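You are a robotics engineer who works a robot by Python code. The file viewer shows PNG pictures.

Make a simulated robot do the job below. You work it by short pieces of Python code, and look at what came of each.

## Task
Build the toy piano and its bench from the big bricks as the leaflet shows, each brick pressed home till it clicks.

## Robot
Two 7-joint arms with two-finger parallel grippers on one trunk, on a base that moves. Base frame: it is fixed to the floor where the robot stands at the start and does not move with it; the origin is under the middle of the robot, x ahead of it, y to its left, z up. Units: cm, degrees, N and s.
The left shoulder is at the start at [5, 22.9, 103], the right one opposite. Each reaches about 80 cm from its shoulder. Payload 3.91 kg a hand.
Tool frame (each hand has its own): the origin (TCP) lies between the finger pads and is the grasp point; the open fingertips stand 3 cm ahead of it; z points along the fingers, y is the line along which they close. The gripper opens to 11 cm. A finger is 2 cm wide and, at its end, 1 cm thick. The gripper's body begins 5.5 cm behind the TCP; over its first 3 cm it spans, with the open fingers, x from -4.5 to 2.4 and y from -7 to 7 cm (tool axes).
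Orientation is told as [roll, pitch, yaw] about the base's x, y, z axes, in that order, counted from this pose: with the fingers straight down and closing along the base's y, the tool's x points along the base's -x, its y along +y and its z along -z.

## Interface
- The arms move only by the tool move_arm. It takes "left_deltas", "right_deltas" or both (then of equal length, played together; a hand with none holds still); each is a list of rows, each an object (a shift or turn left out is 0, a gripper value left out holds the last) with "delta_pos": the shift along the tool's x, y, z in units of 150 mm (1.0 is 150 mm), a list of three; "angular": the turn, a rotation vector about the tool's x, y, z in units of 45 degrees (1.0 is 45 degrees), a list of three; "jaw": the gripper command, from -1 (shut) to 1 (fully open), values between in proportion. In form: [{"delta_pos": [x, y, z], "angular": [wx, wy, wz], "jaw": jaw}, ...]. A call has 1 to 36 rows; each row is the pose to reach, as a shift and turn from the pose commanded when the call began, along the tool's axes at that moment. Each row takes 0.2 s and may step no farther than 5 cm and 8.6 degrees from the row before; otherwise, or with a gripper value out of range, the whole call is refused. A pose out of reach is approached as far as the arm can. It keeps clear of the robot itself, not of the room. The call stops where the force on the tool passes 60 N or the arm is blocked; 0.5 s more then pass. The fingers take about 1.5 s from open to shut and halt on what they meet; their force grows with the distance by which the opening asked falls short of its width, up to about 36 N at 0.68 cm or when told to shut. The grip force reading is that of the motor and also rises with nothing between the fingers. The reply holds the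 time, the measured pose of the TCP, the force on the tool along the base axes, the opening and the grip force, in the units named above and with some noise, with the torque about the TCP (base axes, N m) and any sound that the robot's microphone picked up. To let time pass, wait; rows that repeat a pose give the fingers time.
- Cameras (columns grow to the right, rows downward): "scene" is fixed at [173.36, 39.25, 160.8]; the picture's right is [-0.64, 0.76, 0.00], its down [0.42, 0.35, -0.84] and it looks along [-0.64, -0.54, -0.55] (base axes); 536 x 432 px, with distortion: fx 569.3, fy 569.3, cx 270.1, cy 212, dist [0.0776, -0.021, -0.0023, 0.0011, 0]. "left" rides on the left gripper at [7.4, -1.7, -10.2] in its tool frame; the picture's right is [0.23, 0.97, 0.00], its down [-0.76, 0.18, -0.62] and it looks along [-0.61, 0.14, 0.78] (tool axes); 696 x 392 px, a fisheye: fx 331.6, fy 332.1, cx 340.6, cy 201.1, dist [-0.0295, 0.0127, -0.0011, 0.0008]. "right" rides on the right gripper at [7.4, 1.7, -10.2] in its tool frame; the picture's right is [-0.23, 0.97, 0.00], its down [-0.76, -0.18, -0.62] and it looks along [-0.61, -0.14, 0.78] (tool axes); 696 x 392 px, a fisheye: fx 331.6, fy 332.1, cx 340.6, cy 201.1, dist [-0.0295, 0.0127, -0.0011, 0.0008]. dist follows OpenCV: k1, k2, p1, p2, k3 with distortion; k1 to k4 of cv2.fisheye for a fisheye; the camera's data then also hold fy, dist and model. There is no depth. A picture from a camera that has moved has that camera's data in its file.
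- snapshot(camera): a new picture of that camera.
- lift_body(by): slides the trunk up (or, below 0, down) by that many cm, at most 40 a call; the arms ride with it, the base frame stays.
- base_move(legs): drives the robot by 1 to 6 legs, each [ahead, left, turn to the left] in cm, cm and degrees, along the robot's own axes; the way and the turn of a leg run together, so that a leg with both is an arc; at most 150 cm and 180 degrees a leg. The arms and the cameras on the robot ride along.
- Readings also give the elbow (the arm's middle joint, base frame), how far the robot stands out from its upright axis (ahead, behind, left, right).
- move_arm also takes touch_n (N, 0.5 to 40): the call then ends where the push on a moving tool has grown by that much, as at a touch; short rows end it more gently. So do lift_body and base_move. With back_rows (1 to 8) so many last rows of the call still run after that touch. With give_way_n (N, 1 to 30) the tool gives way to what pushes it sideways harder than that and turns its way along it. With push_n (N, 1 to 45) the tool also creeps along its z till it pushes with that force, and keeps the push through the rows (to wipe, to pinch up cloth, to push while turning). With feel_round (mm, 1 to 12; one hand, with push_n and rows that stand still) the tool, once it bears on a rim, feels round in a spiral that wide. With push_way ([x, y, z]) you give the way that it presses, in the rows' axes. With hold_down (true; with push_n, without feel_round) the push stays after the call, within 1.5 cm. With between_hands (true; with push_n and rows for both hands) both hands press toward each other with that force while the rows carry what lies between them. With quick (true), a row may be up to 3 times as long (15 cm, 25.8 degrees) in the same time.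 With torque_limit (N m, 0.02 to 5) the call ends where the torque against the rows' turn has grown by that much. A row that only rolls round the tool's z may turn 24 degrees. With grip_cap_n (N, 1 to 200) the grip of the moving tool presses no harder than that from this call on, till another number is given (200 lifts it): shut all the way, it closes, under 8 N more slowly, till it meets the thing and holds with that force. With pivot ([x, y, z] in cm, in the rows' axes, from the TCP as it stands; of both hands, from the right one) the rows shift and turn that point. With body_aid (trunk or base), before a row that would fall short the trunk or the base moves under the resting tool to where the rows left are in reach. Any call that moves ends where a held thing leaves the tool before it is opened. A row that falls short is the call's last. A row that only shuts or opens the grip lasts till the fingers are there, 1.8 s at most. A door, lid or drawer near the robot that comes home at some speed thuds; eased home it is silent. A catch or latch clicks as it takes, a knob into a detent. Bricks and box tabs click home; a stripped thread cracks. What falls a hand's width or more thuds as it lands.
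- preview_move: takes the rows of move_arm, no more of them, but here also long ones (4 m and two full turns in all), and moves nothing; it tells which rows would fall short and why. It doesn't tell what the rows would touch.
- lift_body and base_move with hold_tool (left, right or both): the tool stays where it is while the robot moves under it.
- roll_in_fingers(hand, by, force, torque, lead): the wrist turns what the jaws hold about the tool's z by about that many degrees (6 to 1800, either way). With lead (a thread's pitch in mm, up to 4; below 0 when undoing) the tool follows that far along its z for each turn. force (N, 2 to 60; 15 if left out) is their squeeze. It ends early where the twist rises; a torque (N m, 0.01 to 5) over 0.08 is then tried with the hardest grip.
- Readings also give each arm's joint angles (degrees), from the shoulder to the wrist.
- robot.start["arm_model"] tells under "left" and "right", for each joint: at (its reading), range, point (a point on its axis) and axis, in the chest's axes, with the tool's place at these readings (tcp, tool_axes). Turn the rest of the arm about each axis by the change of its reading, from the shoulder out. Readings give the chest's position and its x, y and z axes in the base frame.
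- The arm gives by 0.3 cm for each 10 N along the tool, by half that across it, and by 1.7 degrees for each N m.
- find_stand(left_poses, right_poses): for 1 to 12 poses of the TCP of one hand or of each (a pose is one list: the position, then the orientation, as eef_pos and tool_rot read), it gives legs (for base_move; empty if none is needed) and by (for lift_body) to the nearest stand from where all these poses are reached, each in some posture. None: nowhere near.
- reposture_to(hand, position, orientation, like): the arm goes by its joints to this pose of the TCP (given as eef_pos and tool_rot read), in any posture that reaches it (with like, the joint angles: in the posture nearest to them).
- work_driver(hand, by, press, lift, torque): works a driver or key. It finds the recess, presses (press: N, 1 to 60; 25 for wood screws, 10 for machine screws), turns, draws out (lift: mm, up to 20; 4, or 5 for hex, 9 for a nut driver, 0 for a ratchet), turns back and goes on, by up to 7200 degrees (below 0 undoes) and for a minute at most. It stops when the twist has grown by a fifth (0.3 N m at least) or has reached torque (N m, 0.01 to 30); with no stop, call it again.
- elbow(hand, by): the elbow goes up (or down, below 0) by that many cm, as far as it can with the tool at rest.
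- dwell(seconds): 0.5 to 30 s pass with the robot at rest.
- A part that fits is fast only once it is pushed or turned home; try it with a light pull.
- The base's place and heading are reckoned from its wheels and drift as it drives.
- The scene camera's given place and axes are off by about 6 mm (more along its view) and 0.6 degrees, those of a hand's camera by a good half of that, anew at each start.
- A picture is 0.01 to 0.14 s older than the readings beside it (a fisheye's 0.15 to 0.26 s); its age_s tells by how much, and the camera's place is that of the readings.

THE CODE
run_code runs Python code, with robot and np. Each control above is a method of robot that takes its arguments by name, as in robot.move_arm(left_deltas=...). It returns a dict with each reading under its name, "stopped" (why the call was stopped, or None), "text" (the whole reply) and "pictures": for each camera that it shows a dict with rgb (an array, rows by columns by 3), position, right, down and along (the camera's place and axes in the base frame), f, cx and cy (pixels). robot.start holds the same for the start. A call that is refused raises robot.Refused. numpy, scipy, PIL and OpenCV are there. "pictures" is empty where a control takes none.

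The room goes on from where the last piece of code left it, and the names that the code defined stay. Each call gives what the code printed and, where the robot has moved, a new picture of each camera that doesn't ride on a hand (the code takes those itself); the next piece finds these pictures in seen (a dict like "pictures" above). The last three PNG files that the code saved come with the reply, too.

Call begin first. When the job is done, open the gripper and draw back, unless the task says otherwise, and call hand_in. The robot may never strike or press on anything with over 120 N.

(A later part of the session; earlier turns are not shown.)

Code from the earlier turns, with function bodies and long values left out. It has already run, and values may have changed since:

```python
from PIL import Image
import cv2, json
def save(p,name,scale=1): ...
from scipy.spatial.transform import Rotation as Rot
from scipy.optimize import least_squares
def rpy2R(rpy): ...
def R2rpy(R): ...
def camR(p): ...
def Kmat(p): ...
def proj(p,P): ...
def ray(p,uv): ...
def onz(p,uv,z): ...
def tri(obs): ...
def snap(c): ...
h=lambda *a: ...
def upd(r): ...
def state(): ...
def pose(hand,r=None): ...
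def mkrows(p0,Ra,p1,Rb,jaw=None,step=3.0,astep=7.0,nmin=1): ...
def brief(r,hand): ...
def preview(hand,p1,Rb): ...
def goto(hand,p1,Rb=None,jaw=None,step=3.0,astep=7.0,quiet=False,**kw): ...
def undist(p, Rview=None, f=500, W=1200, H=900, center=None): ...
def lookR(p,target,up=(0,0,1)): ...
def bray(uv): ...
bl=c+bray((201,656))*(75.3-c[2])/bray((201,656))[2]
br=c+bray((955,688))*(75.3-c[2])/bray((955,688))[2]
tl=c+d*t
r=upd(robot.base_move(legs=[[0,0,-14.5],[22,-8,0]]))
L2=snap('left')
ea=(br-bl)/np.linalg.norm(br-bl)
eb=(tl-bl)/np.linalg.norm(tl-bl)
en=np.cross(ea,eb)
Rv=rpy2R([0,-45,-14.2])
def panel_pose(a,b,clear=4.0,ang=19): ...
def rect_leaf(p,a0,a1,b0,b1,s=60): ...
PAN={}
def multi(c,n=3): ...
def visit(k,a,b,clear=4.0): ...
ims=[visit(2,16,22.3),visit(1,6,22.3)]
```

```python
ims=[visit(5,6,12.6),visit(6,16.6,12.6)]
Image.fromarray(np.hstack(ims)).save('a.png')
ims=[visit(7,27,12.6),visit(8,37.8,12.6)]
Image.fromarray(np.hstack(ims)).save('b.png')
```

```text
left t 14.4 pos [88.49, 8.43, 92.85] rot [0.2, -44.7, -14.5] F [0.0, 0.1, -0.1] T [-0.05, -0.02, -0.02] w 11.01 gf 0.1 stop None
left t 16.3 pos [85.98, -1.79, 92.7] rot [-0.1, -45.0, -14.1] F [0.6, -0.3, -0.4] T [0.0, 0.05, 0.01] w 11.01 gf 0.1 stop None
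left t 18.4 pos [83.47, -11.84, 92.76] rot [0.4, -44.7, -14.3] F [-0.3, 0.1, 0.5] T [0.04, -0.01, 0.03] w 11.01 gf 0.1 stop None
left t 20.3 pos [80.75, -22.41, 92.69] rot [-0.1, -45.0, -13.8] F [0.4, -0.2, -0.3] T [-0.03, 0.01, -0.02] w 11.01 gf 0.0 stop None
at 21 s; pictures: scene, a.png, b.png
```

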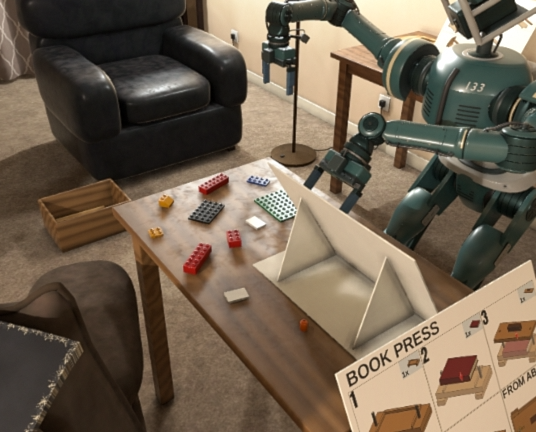

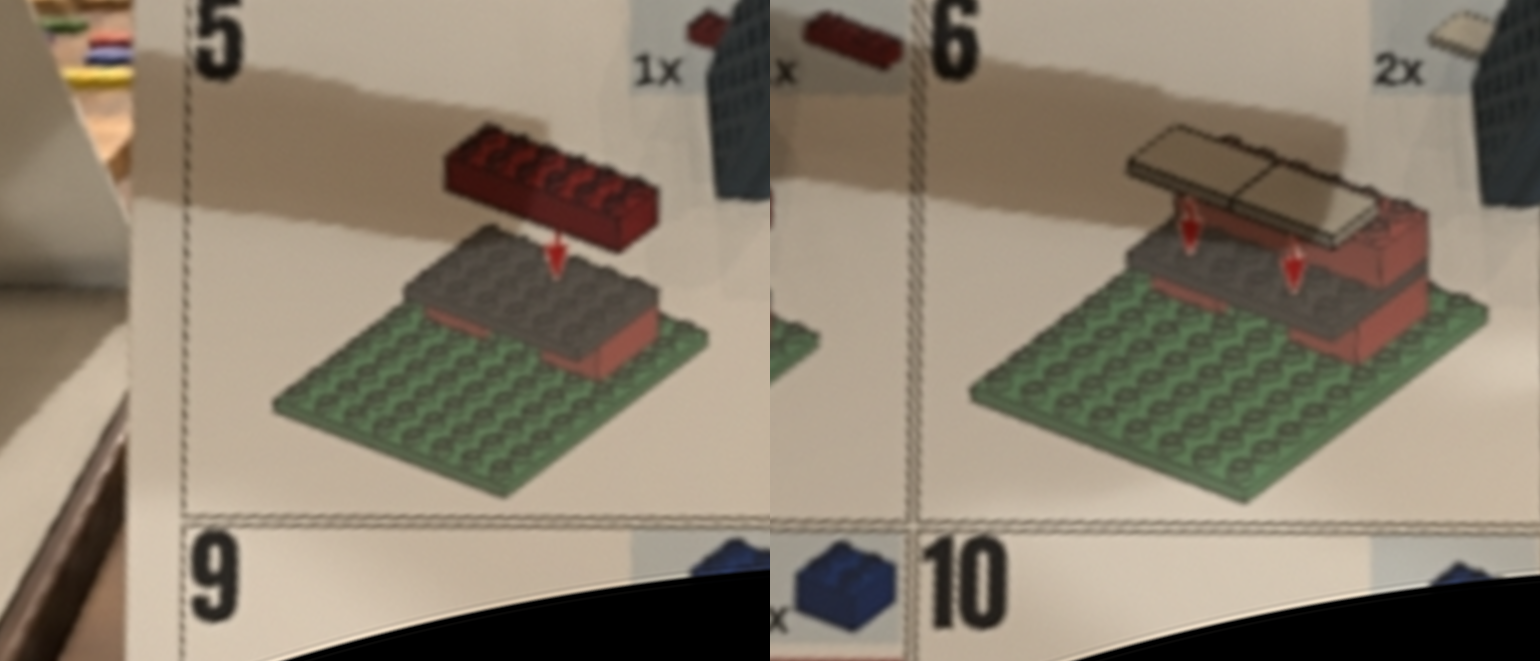

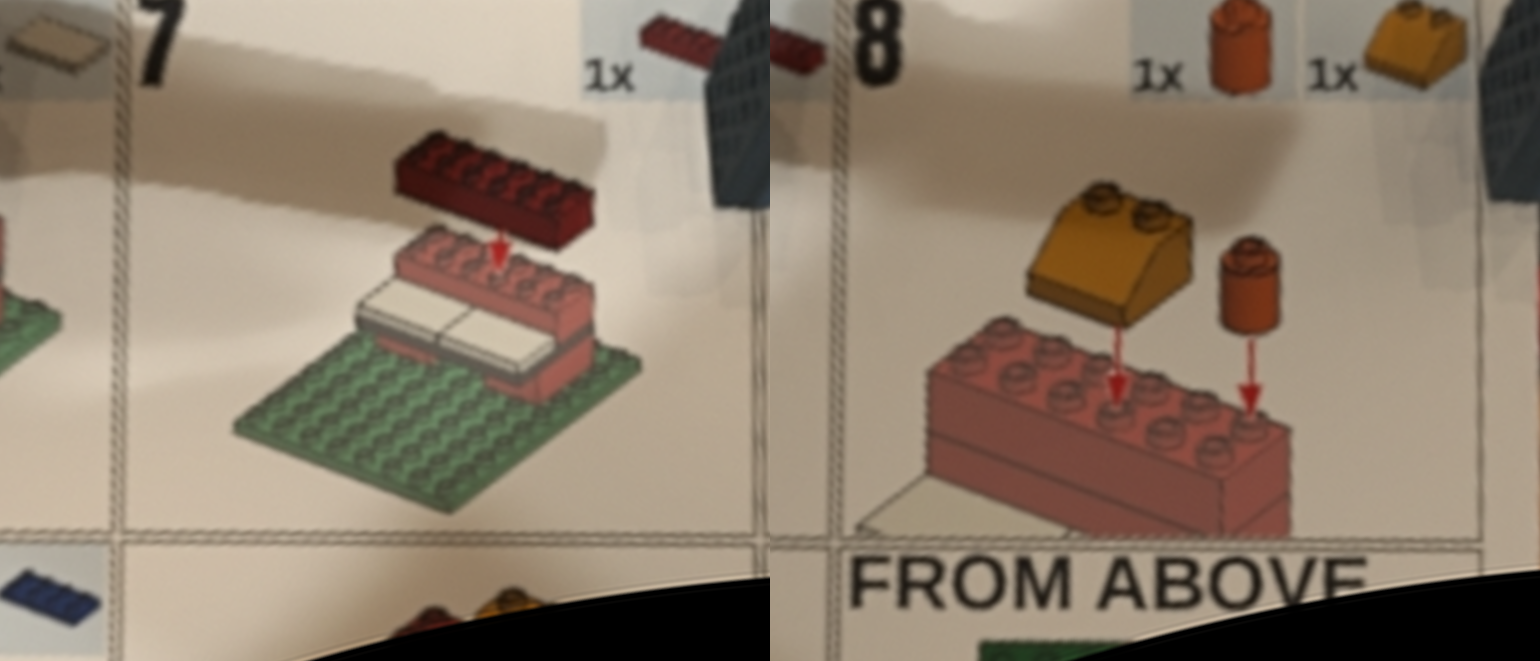

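```python
print(state()['left_elbow'])
ims=[visit(12,37.8,4.6),visit(11,27,4.6)]
Image.fromarray(np.hstack(ims[::-1])).save('a.png')
ims=[visit(10,16.3,4.6),visit(9,5.8,4.6)]
Image.fromarray(np.hstack(ims[::-1])).save('b.png')
r=goto('left',[72,-2,105],Rv)
```

```text
[60.76, 10.13, 107.59]
left t 22.4 pos [77.26, -21.53, 85.91] rot [-0.2, -45.0, -13.9] F [0.1, 0.5, -0.7] T [0.0, 0.01, 0.05] w 11.01 gf 0.0 stop None
left t 24.3 pos [79.8, -10.96, 85.68] rot [-0.3, -45.1, -14.0] F [1.0, -0.2, 0.2] T [0.01, -0.01, 0.0] w 11.01 gf 0.0 stop None
left t 26.9 pos [82.3, -0.65, 85.74] rot [-0.2, -44.9, -14.5] F [-0.7, -0.2, 0.1] T [-0.02, -0.03, 0.01] w 11.01 gf 0.0 stop None
left t 28.8 pos [84.72, 9.81, 85.83] rot [0.5, -45.4, -14.4] F [0.4, -0.1, -0.9] T [0.02, -0.01, -0.01] w 11.01 gf 0.1 stop None
left t 31.6 pos [72.17, -2.18, 104.99] rot [-0.3, -44.6, -14.0] F [-0.5, 0.8, -0.1] T [0.01, -0.02, 0.03] w 11.01 gf 0.1 stop None
at 32 s; pictures: scene, a.png, b.png
```

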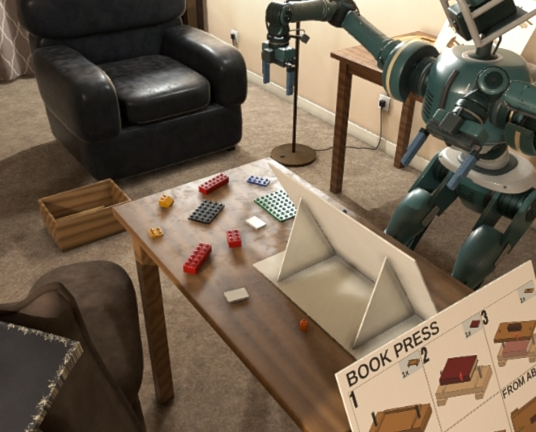

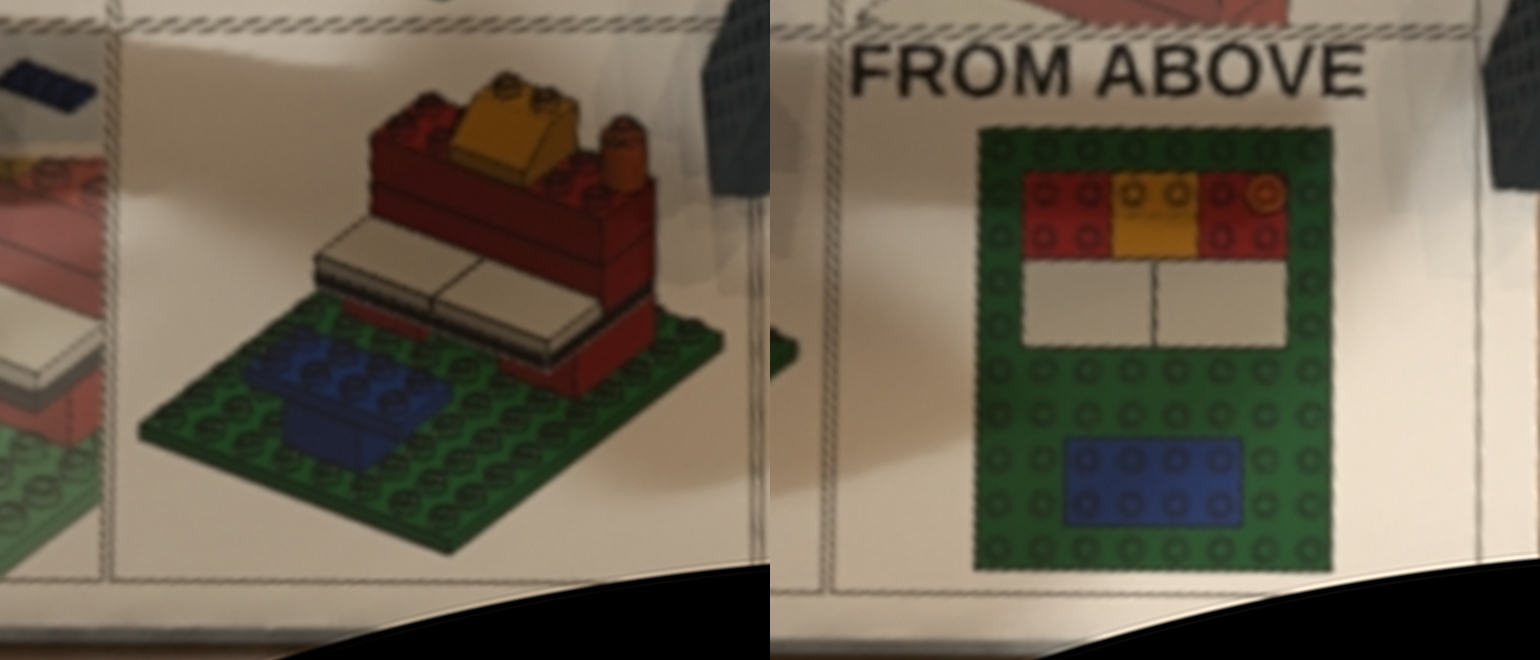

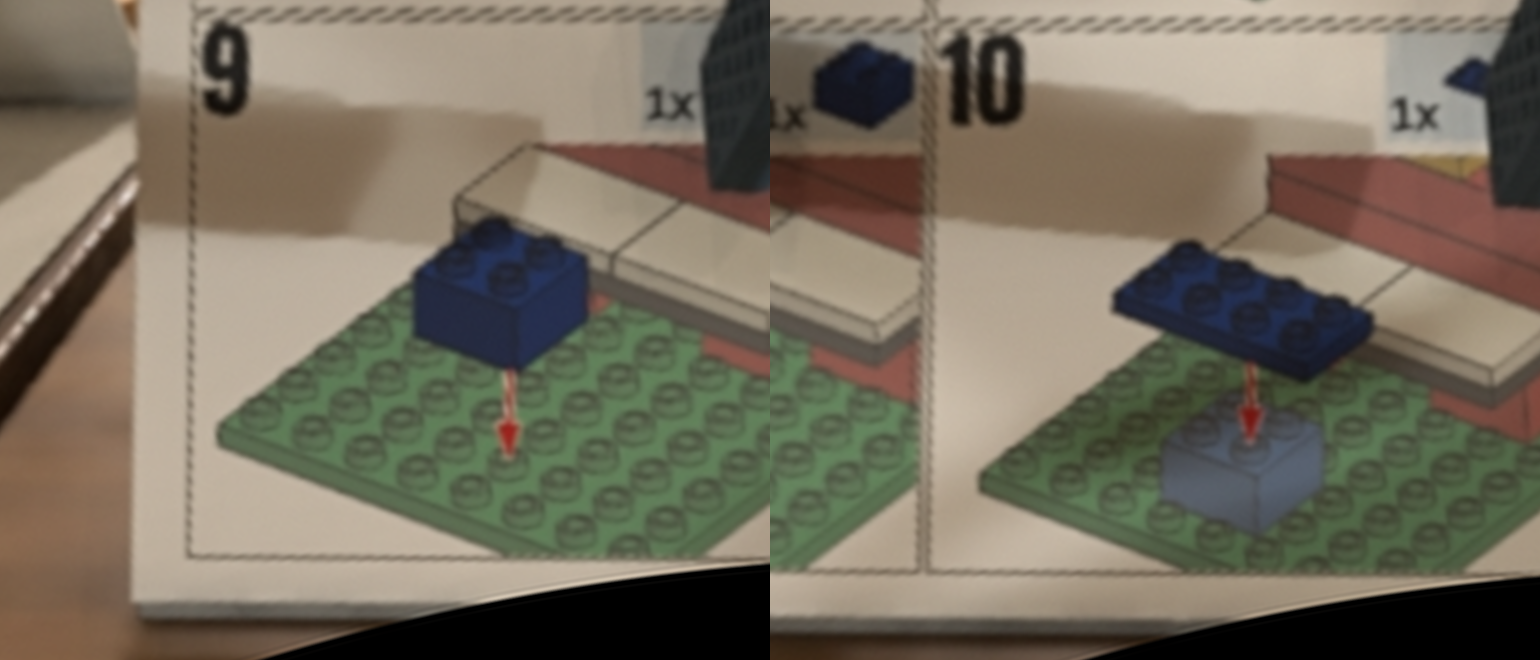

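```python
TH=-14.3
Rt=Rot.from_euler('z',TH,degrees=True).as_matrix()
def W(u,v,z): return Rt@np.array([u,v,z],float)
def U(p): return np.array(p,float)@Rt
def ori(yaw=0,pitch=0,roll=0): return rpy2R([roll,pitch,TH+yaw])
r=upd(robot.lift_body(by=18)); brief(r,'left'); brief(r,'right')
print(preview('right',W(72,-25,108),ori(0,0)))
print(preview('left',W(82,15,118),ori(0,-5)))
```

```text
left t 34.4 pos [72.17, -2.16, 122.86] rot [-0.3, -44.6, -13.9] F [0.5, -0.1, -0.4] T [0.04, 0.02, 0.0] w 11.01 gf 0.1 stop None
right t 34.4 pos [42.53, -66.77, 117.49] rot [0.0, 0.0, -15.3] F [0.5, -1.0, -0.5] T [0.01, 0.04, -0.02] w 11.0 gf 0.1 stop None
right hand would fall short: row 12 (row 12: joint 1, 2 at its end (1 is at the shoulder); short by 0.4 cm and 0.0 degrees; another posture of the arm reaches the last pose; with body_aid the robot looks for a place from which the rows are in reach)
every row is in reach
at 34 s; pictures: scene
```

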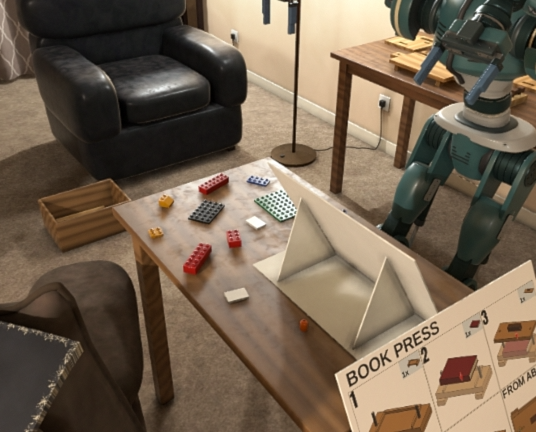

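```python
AM=robot.start['arm_model']
def fk(hand,q):
    m=AM[hand]; R=np.eye(3); t=np.zeros(3); pts=[]
    for i in range(7):
        ax=np.array(m['axis'][i]); ax=ax/np.linalg.norm(ax); pt=np.array(m['point'][i])
        pts.append(R@pt+t)
        Ri=Rot.from_rotvec(ax*np.radians(q[i]-m['at'][i])).as_matrix()
        t=t+R@(pt-Ri@pt); R=R@Ri
    return R@np.array(m['tcp'])+t,R@np.array(m['tool_axes']),np.array(pts)
def chest(r=None):
    r=r or state(); return np.array(r['chest position']),np.array(r['chest axes'])
s=state(); cp,cA=chest(); print(cp,cA)
for hand in('left','right'):
    p,R,pts=fk(hand,s[hand+'_joint angles']); print(cp+cA@p,s[hand+'_eef_pos'],R2rpy(cA@R),s[hand+'_tool_rot'],cp+cA@pts[3],s[hand+'_elbow'],s[hand+'_joint angles'])
    print(np.linalg.norm(pts[3]-pts[1]),np.linalg.norm(pts[5]-pts[3]))
def ik(hand,pc,Rc,q0,wreg=0.002):
    rg=np.array(AM[hand]['range']); mid=rg.mean(1); half=(rg[:,1]-rg[:,0])/2
    def f(q):
        p,R,_=fk(hand,q)
        return np.r_[p-pc,Rot.from_matrix(R@Rc.T).as_rotvec()*30,wreg*50*((q-mid)/half)**3]
    o=least_squares(f,np.clip(q0,rg[:,0]+1,rg[:,1]-1),bounds=(rg[:,0],rg[:,1]))
    return o.x,np.linalg.norm(o.fun[:6]),np.min(np.minimum(o.x-rg[:,0],rg[:,1]-o.x))
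def iks(hand,pc,Rc,n=12,seed=0):
    rs=np.random.RandomState(seed); rg=np.array(AM[hand]['range']); out=[]
    for i in range(n):
        q,e,m=ik(hand,pc,Rc,rs.uniform(rg[:,0],rg[:,1])*0.8)
        if e<0.2 and not any(np.abs(q-o[0]).max()<8 for o in out): out.append((q,e,m))
    return sorted(out,key=lambda o:-o[2])
for yaw in(0,90,-90):
  for pc in ([45,-15,-25],[45,-15,-12]):
    print(yaw,pc)
    for q,e,m in iks('right',np.array(pc,float),rpy2R([0,0,yaw])): print('   ',q.round(0),round(m),fk('right',q)[2][3])
```

```text
[ 19.43 -13.63 120.65] [[ 0.96 -0.26 -0.  ]
 [ 0.26  0.96  0.  ]
 [ 0.    0.    1.  ]]
[ 59.01  23.09 123.09] [72.17, -2.16, 122.86] [ -0.28 -44.62  16.74] [-0.3, -44.6, -13.9] [ 24.72  38.96 129.05] [50.93, 28.83, 128.85] [121.4, 62.0, -93.5, 120.8, -103.6, 80.9, -118.8]
31.06073923489484 30.07203080807075
[ 66.38 -47.64 117.5 ] [42.53, -66.77, 117.49] [ 0.05  0.02 15.31] [0.0, 0.0, -15.3] [ 40.12 -61.59 132.  ] [12.34, -65.48, 131.9] [-1.8, 110.7, 14.3, 101.8, 113.0, -97.1, 16.2]
31.06233487019374 30.06932786038212
0 [45, -15, -25]
    [  90.   39. -101.  103.  -92.   79. -116.] 36 [ 30.45 -40.71  -0.4 ]
    [ 87.  39. -97. 103.  86. -82.  64.] 33 [ 30.3  -40.85  -1.54]
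0 [45, -15, -12]
    [ 109.   38. -102.  102.  -75.   87. -118.] 28 [ 29.25 -40.6    7.99]
    [ 108.   39. -100.  102.  104.  -88.   62.] 27 [ 29.37 -40.69   7.38]
    [ -56.  147.   58.  102.  -64.   74. -123.] 0 [ 27.75 -38.56  14.21]
90 [45, -15, -25]
    [ 87.  39. -97. 103.  86. -82. -26.] 33 [ 30.29 -40.87  -1.54]
    [ 89.  39. -99. 103. -93.  80. 154.] 18 [ 30.37 -40.8   -0.92]
90 [45, -15, -12]
    [ 108.   39. -100.  102.  104.  -88.  -28.] 27 [ 29.37 -40.7    7.36]
    [ 114.   37. -108.  102.  -72.   83.  151.] 21 [ 28.8  -40.18   9.99]
-90 [45, -15, -25]
    [  90.   39. -101.  103.  -93.   80.  -26.] 35 [ 30.45 -40.7   -0.47]
    [ 85.  39. -95. 103.  85. -83. 154.] 18 [ 30.22 -40.89  -2.25]
-90 [45, -15, -12]
    [ 110.   38. -103.  102.  -75.   86.  -28.] 29 [ 29.18 -40.51   8.38]
    [ 111.   38. -104.  102.  106.  -86.  152.] 20 [ 29.1  -40.43   8.76]
    [-55. 147.  57. 102. -64.  74. -33.] 0 [ 27.7  -38.41  14.46]
    [-55. 147.  57. 102. 117. -74. 147.] 0 [ 27.68 -38.37  14.53]
at 34 s; pictures: none, as the robot has not moved
```

```python
def chest(r=None):
    r=r or state(); return np.array(r['chest position']),np.array(r['chest axes']).T
def ikw(hand,p,R,q0=None):
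    cp,cA=chest(); 
    if q0 is None: q0=state()[hand+'_joint angles']
    return ik(hand,cA.T@(np.array(p)-cp),cA.T@R,np.array(q0,float))
q,e,m=ikw('right',W(70,-30,112),ori(0),[109,38,-102,102,-75,87,-118]); print(q,e,m)
r=upd(robot.reposture_to(hand='right',position=list(W(70,-30,112)),orientation=[0,0,TH],like=list(q))); brief(r,'right'); print(r['right_joint angles'])
r=goto('left',W(84,12,124),ori(0,-5))
def ortho(p,u0,u1,v0,v1,z=75.3,s=20):
    # picture: up = +u, left = +v
    Vv,Uu=np.meshgrid(np.arange(v1,v0,-1/s),np.arange(u1,u0,-1/s))
    P=np.stack([Uu,Vv,np.full_like(Uu,z)],-1).reshape(-1,3)@Rt.T
    uv=proj(p,P).reshape(Uu.shape+(2,)).astype(np.float32)
    return cv2.remap(p['rgb'],uv[...,0],uv[...,1],cv2.INTER_CUBIC)
def show(p,name,sc=2): Image.fromarray(p['rgb'][::-1,::-1]).resize((int(696*sc),int(392*sc)),Image.LANCZOS).save(name)
R1=multi('right');L3=multi('left')
show(R1,'a.png');show(L3,'b.png')
```

```text
[ 112.38   42.69 -102.36   94.25  -73.58   91.89 -130.94] 0.0002280507196824748 23.10829711144096
right t 40.4 pos [60.32, -46.4, 111.88] rot [-0.1, 0.2, -14.3] F [-0.1, 0.5, 0.3] T [0.01, 0.01, -0.02] w 11.0 gf 0.2 stop None
[109.5, 43.0, -98.2, 94.1, -75.2, 94.4, -130.4]
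left t 42.1 pos [84.26, -9.36, 124.09] rot [0.2, -5.0, -14.7] F [0.3, -0.1, -0.3] T [0.0, 0.02, 0.02] w 11.01 gf 0.0 stop None
at 42 s; pictures: scene, a.png, b.png
```

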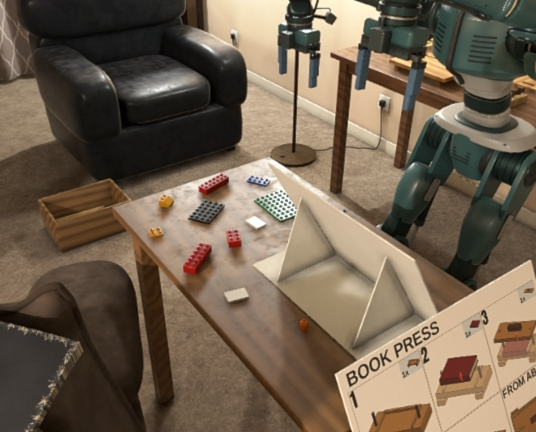

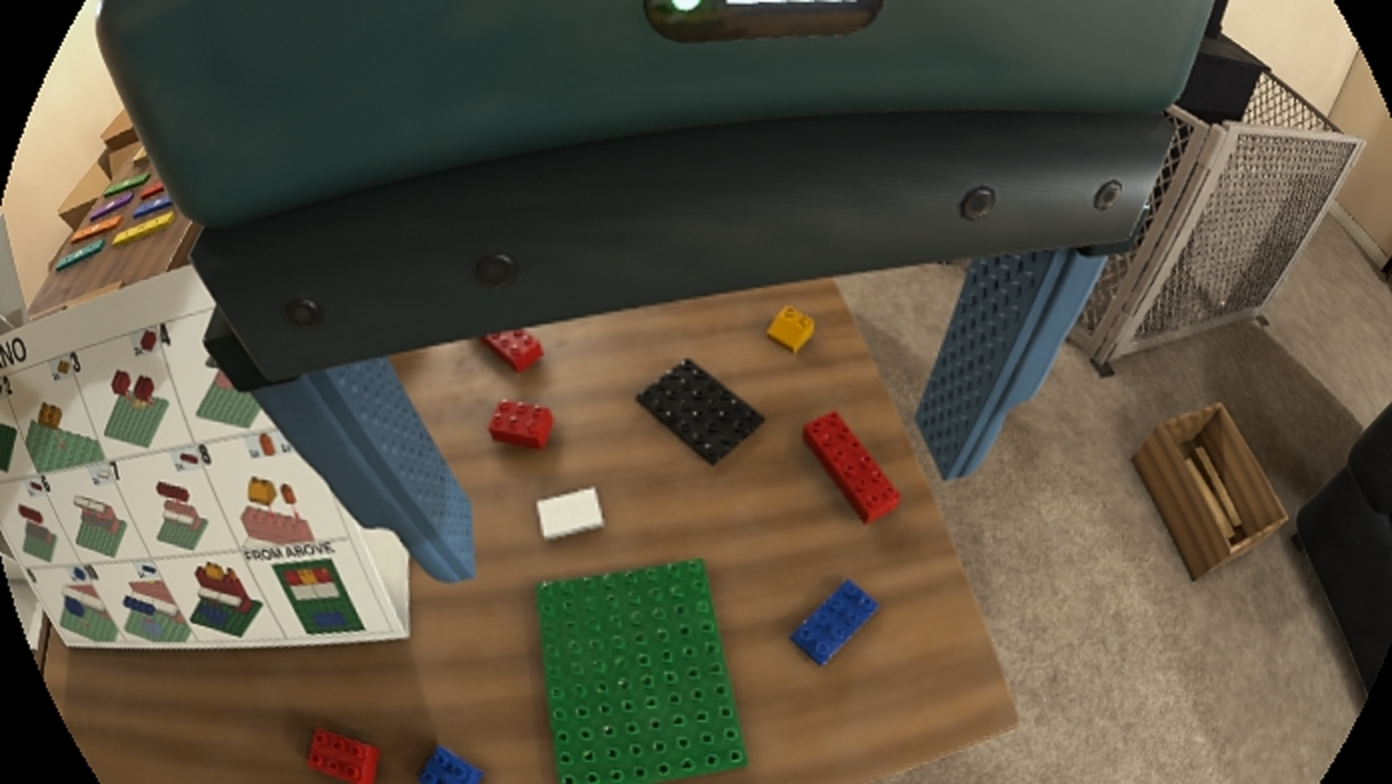

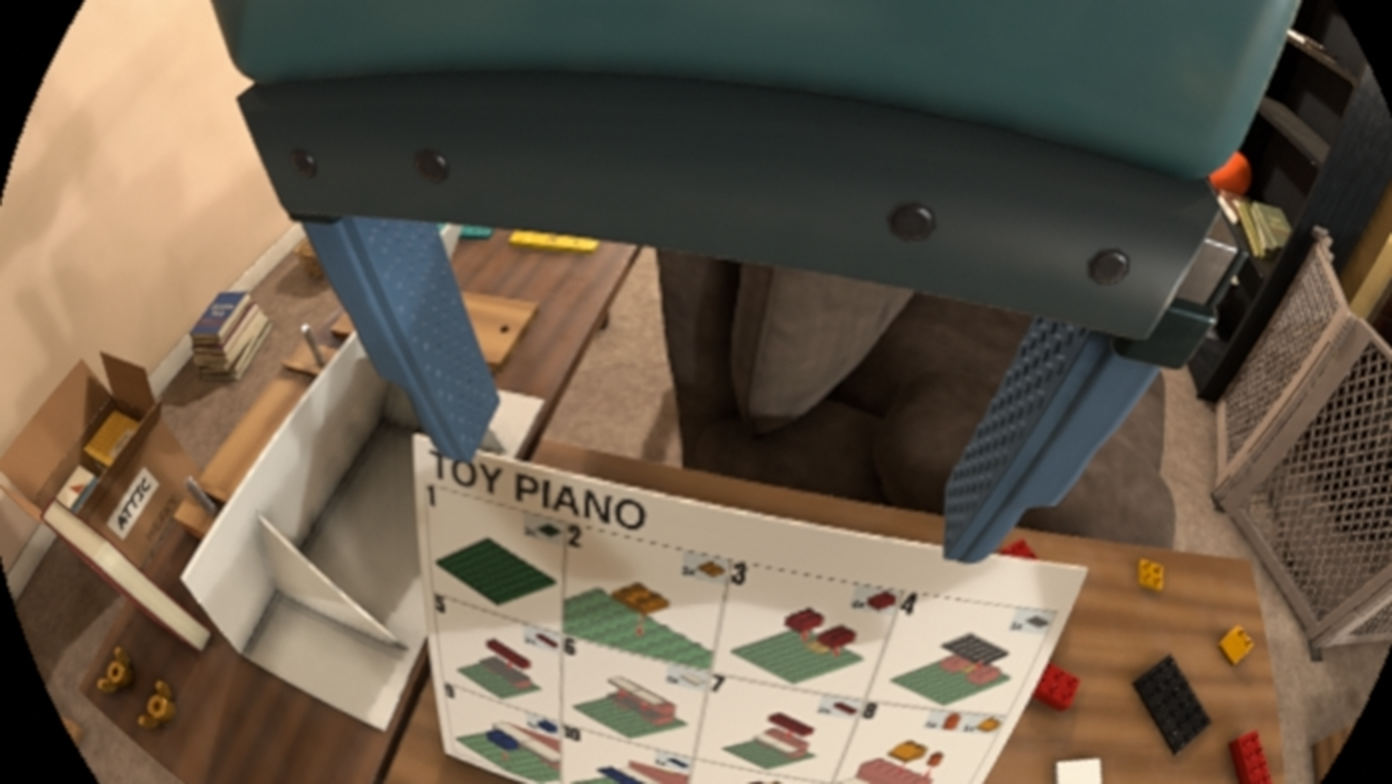

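```python
from PIL import ImageDraw
def grid(img,u0,u1,v0,v1,s,stp=10,col=(255,255,0)):
    im=Image.fromarray(img); d=ImageDraw.Draw(im)
    for u in np.arange(np.ceil(u0/stp)*stp,u1,stp):
        y=(u1-u)*s; d.line([(0,y),(8,y)],fill=col); d.text((10,y-5),'%g'%u,fill=col)
        for v in np.arange(np.ceil(v0/stp)*stp,v1,stp):
            x=(v1-v)*s; d.line([(x-3,y),(x+3,y)],fill=col); d.line([(x,y-3),(x,y+3)],fill=col)
    for v in np.arange(np.ceil(v0/stp)*stp,v1,stp):
        x=(v1-v)*s; d.text((x-6,2),'%g'%v,fill=col)
    return im
grid(ortho(R1,55,125,-65,25,75.6,14),55,125,-65,25,14).save('a.png')
S1=multi('scene')
grid(ortho(S1,55,135,-65,45,75.6,11),55,135,-65,45,11).save('b.png')
save(S1,'c.png',2)
```

```text
at 42 s; pictures: a.png, b.png, c.png
```

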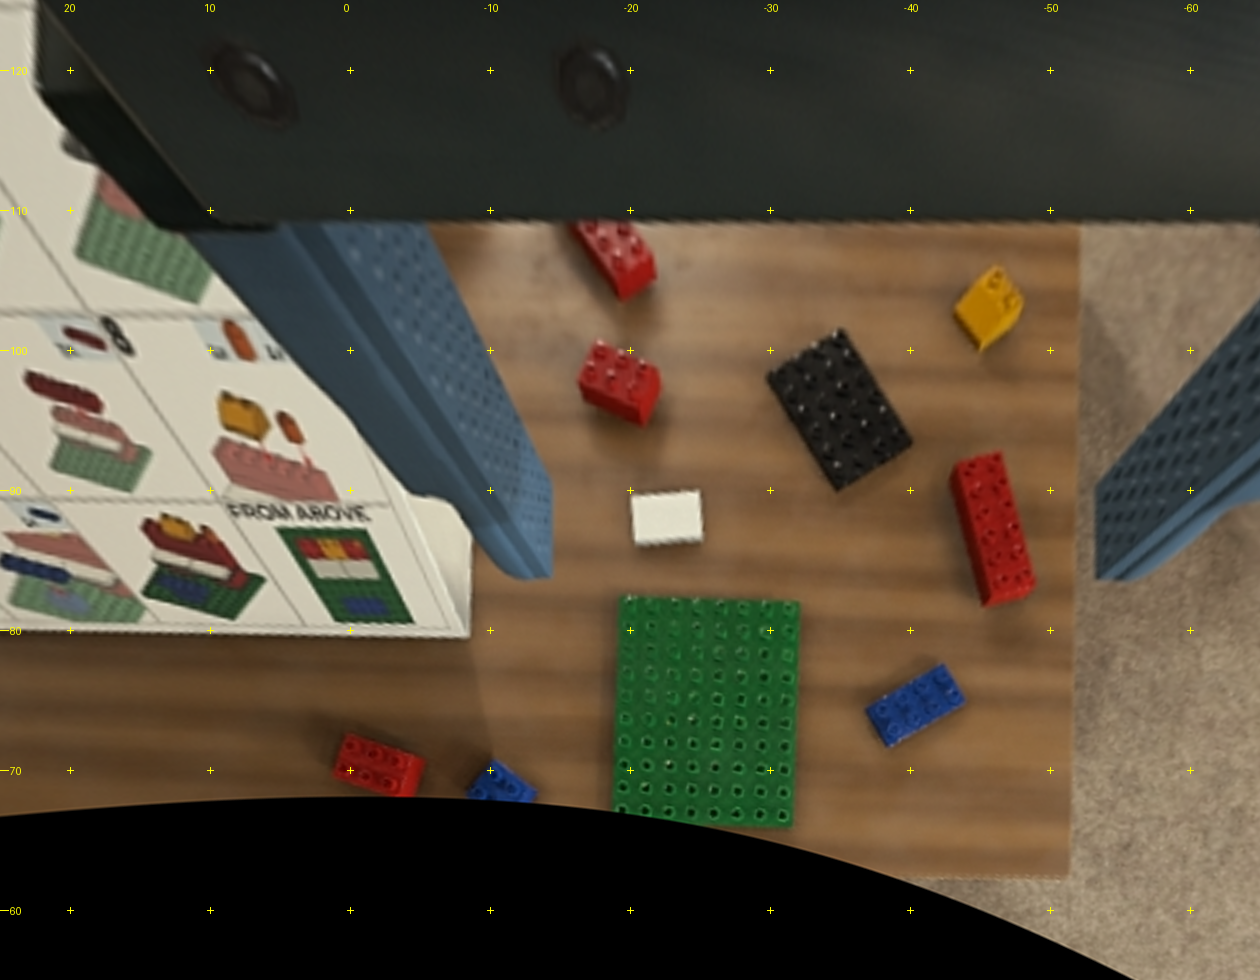

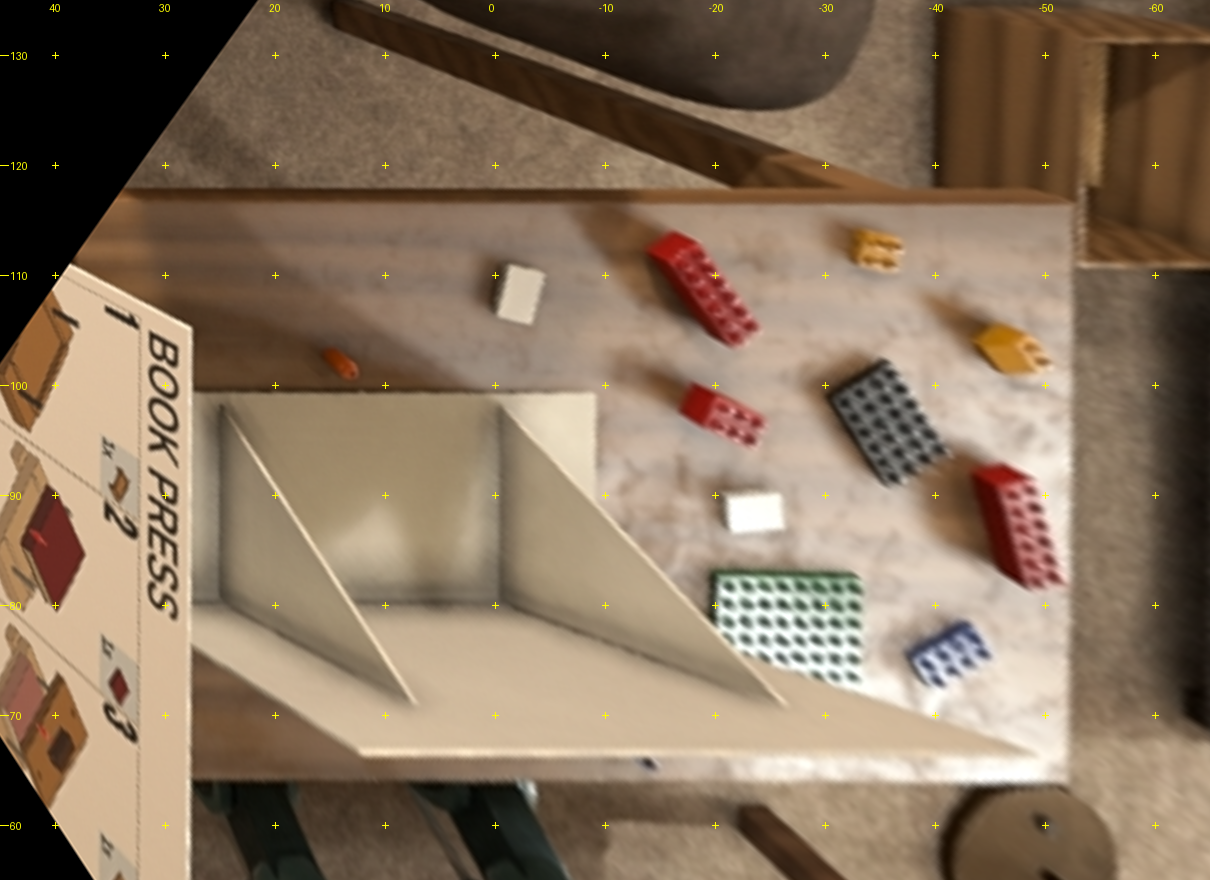

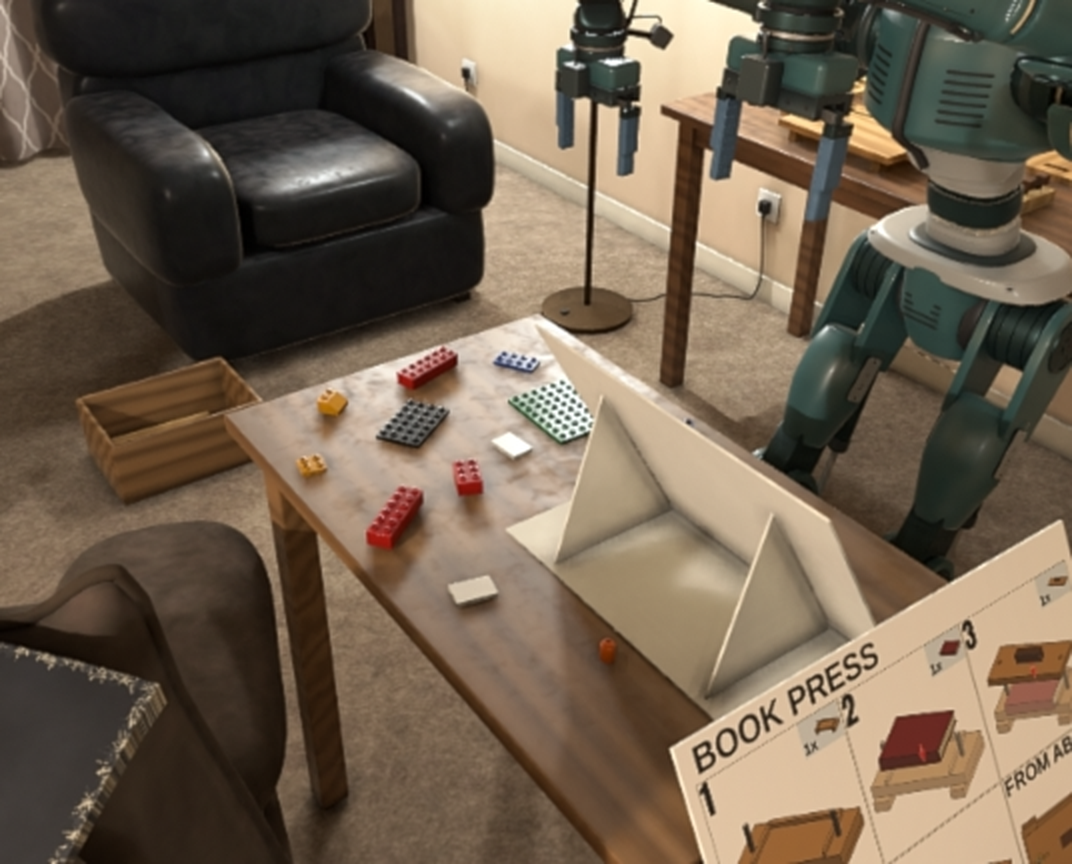

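```python
print('lamp',U(onz(S1,(294,155),2)),'box',U(onz(S1,[(39,200),(110,179),(131,200),(57,226)],22)),'armchair',U(onz(S1,[(97,182),(240,145)],0)),'tableleg',U(onz(S1,(166,402),0)))
print(U([19.45,-13.57,0]))
Rs=ori(80,-35)
ps=W(38,-62,105)
for q,e,m in iks('right',chest()[1].T@(ps-chest()[0]),chest()[1].T@Rs): print(q.round(0),m)
print(preview('right',ps,Rs))
```

```text
lamp [[ -31.05 -159.28    2.  ]] box [[ 114.66 -160.98   22.  ]
 [  81.1  -160.83   22.  ]
 [  80.88 -137.06   22.  ]
 [ 114.99 -135.62   22.  ]] armchair [[  76.03 -200.08    0.  ]
 [ -14.09 -192.76    0.  ]] tableleg [[112.69 -43.78   0.  ]]
[22.2  -8.35  0.  ]
[  73.  126.  -85.  100.  132.  -91. -110.] 21.426194071604442
[ 42. 129. -77. 100. -31.  79.  55.] 18.2984279553294
[ 114.   29.   97.  100. -123. -100.  157.] 14.609637697422983
[ -41.  147.  -76.  100. -141.  -84.  172.] 5.292122295941226e-11
[ -60.   53.   81.  100.  112. -115.  -95.] 1.2235545909788925e-11
[ 160.   38.  107.  100. -159.  -74. -172.] 2.842170943040401e-14
[ -14.  141.  -72.  100. -164.  -73. -168.] 2.842170943040401e-14
right hand would fall short: row 7, 8, 9, 10, 11, 12, 13, 14, 15, 16 (row 7: joint 7 at its end (1 is at the shoulder); short by 2.5 cm and 5.0 degrees; another posture of the arm reaches the last pose; with body_aid the robot looks for a place from which the rows are in reach)
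at 42 s; pictures: scene
```

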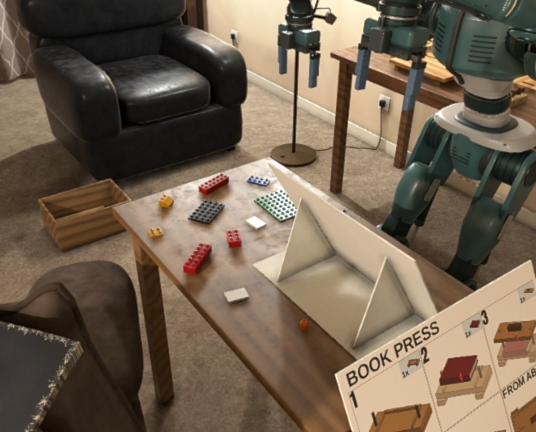

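```python
Rs=ori(0,10,40); ps=W(42,-62,100)
t=preview('right',ps,Rs); print(t)
if t.startswith('every'):
    r=goto('right',ps,Rs)
    upd(robot.dwell(seconds=0.5))
    R2=multi('right'); show(R2,'a.png')
    Image.fromarray(undist(R2,lookR(R2,W(45,-10,50)),f=520)).save('b.png')
```

```text
right hand would fall short: row 13, 14, 15 (row 13: joint 6, 7 at its end (1 is at the shoulder); short by 2.1 cm and 2.0 degrees; another posture of the arm reaches the last pose; with body_aid the robot looks for a place from which the rows are in reach)
at 42 s; pictures: scene
```

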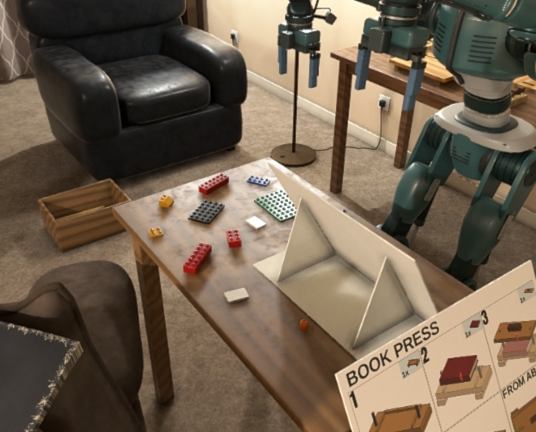

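```python
Rs=ori(-12,10,30); ps=W(44,-60,100)
t=preview('right',ps,Rs); print(t)
if t.startswith('every'):
    r=goto('right',ps,Rs)
    upd(robot.dwell(seconds=0.5))
    R2=multi('right'); show(R2,'a.png')
    Image.fromarray(undist(R2,lookR(R2,W(45,-10,50)),f=520)).save('b.png')
```

```text
every row is in reach
right t 46.2 pos [27.88, -68.86, 100.15] rot [30.0, 9.7, -26.3] F [-0.6, 0.5, -0.8] T [-0.02, 0.01, 0.0] w 11.0 gf 0.0 stop None
at 47 s; pictures: scene, a.png, b.png
```

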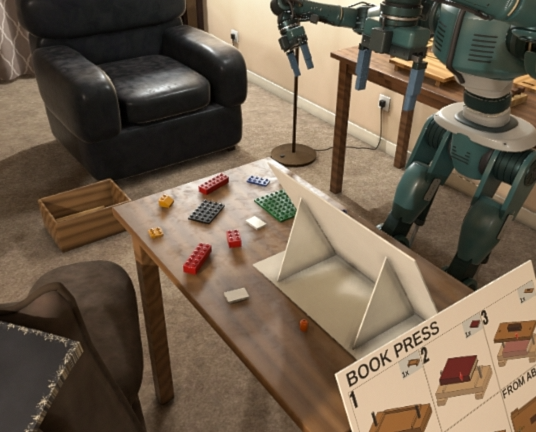

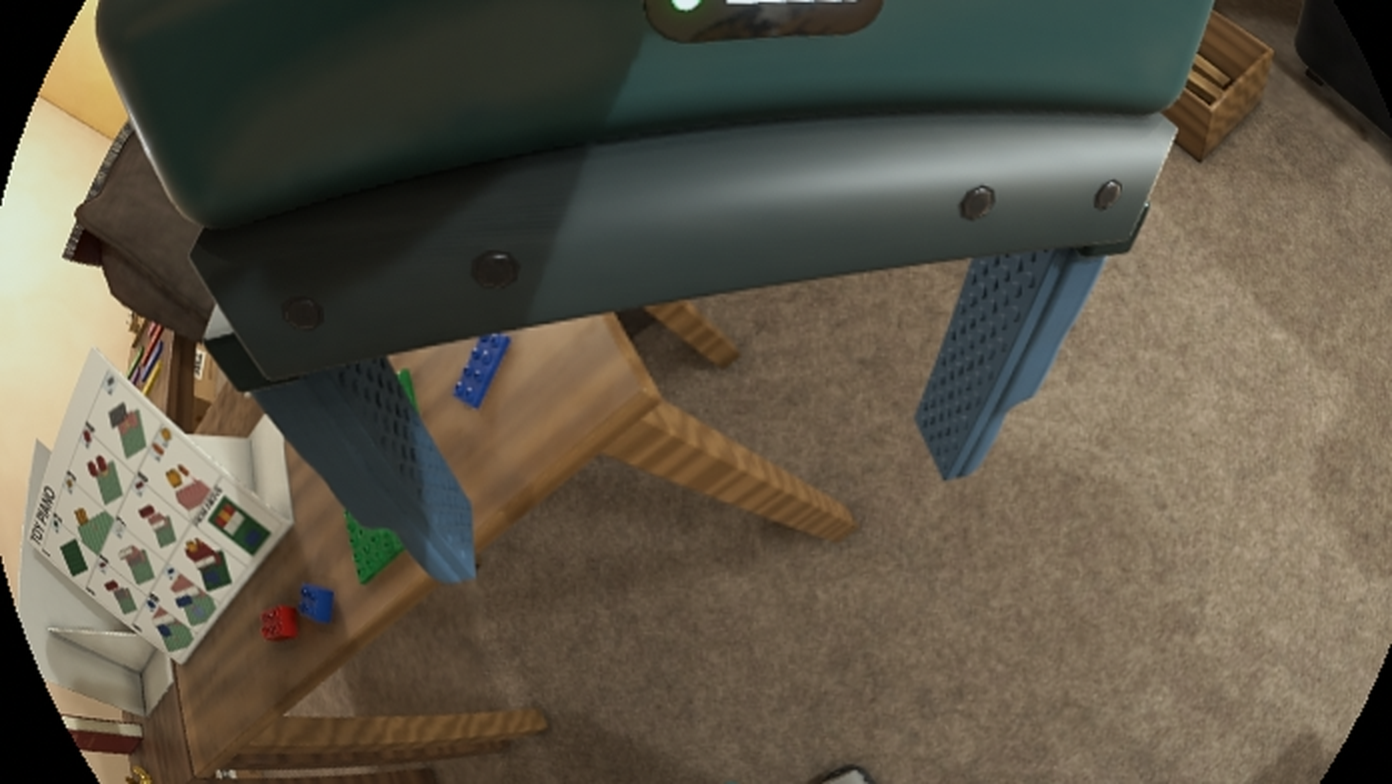

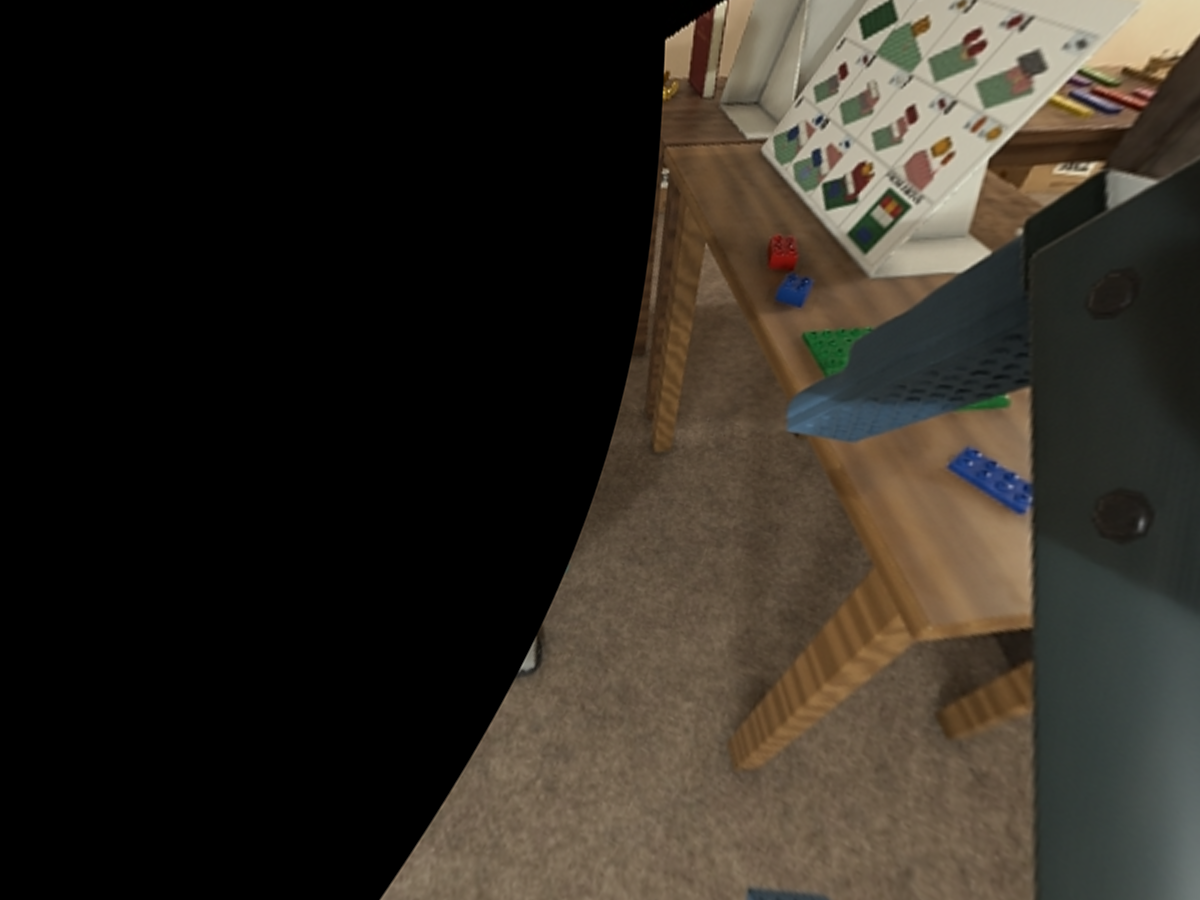

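```python
for Rs,ps in [(ori(-5,42,30),W(42,-58,100)),(ori(-15,42,30),W(44,-58,100)),(ori(-15,35,25),W(44,-56,100))]:
  t=preview('right',ps,Rs); print(t)
  if t.startswith('every'):
    r=goto('right',ps,Rs)
    upd(robot.dwell(seconds=0.5))
    R3=multi('right'); show(R3,'a.png')
    Image.fromarray(undist(R3,lookR(R3,W(35,-10,50)),f=520)).save('b.png')
    break
```

```text
every row is in reach
right t 49.4 pos [26.44, -66.7, 99.99] rot [29.9, 41.8, -19.5] F [0.4, -0.2, -0.3] T [0.0, 0.01, 0.02] w 11.0 gf 0.0 stop None
at 50 s; pictures: scene, a.png, b.png
```

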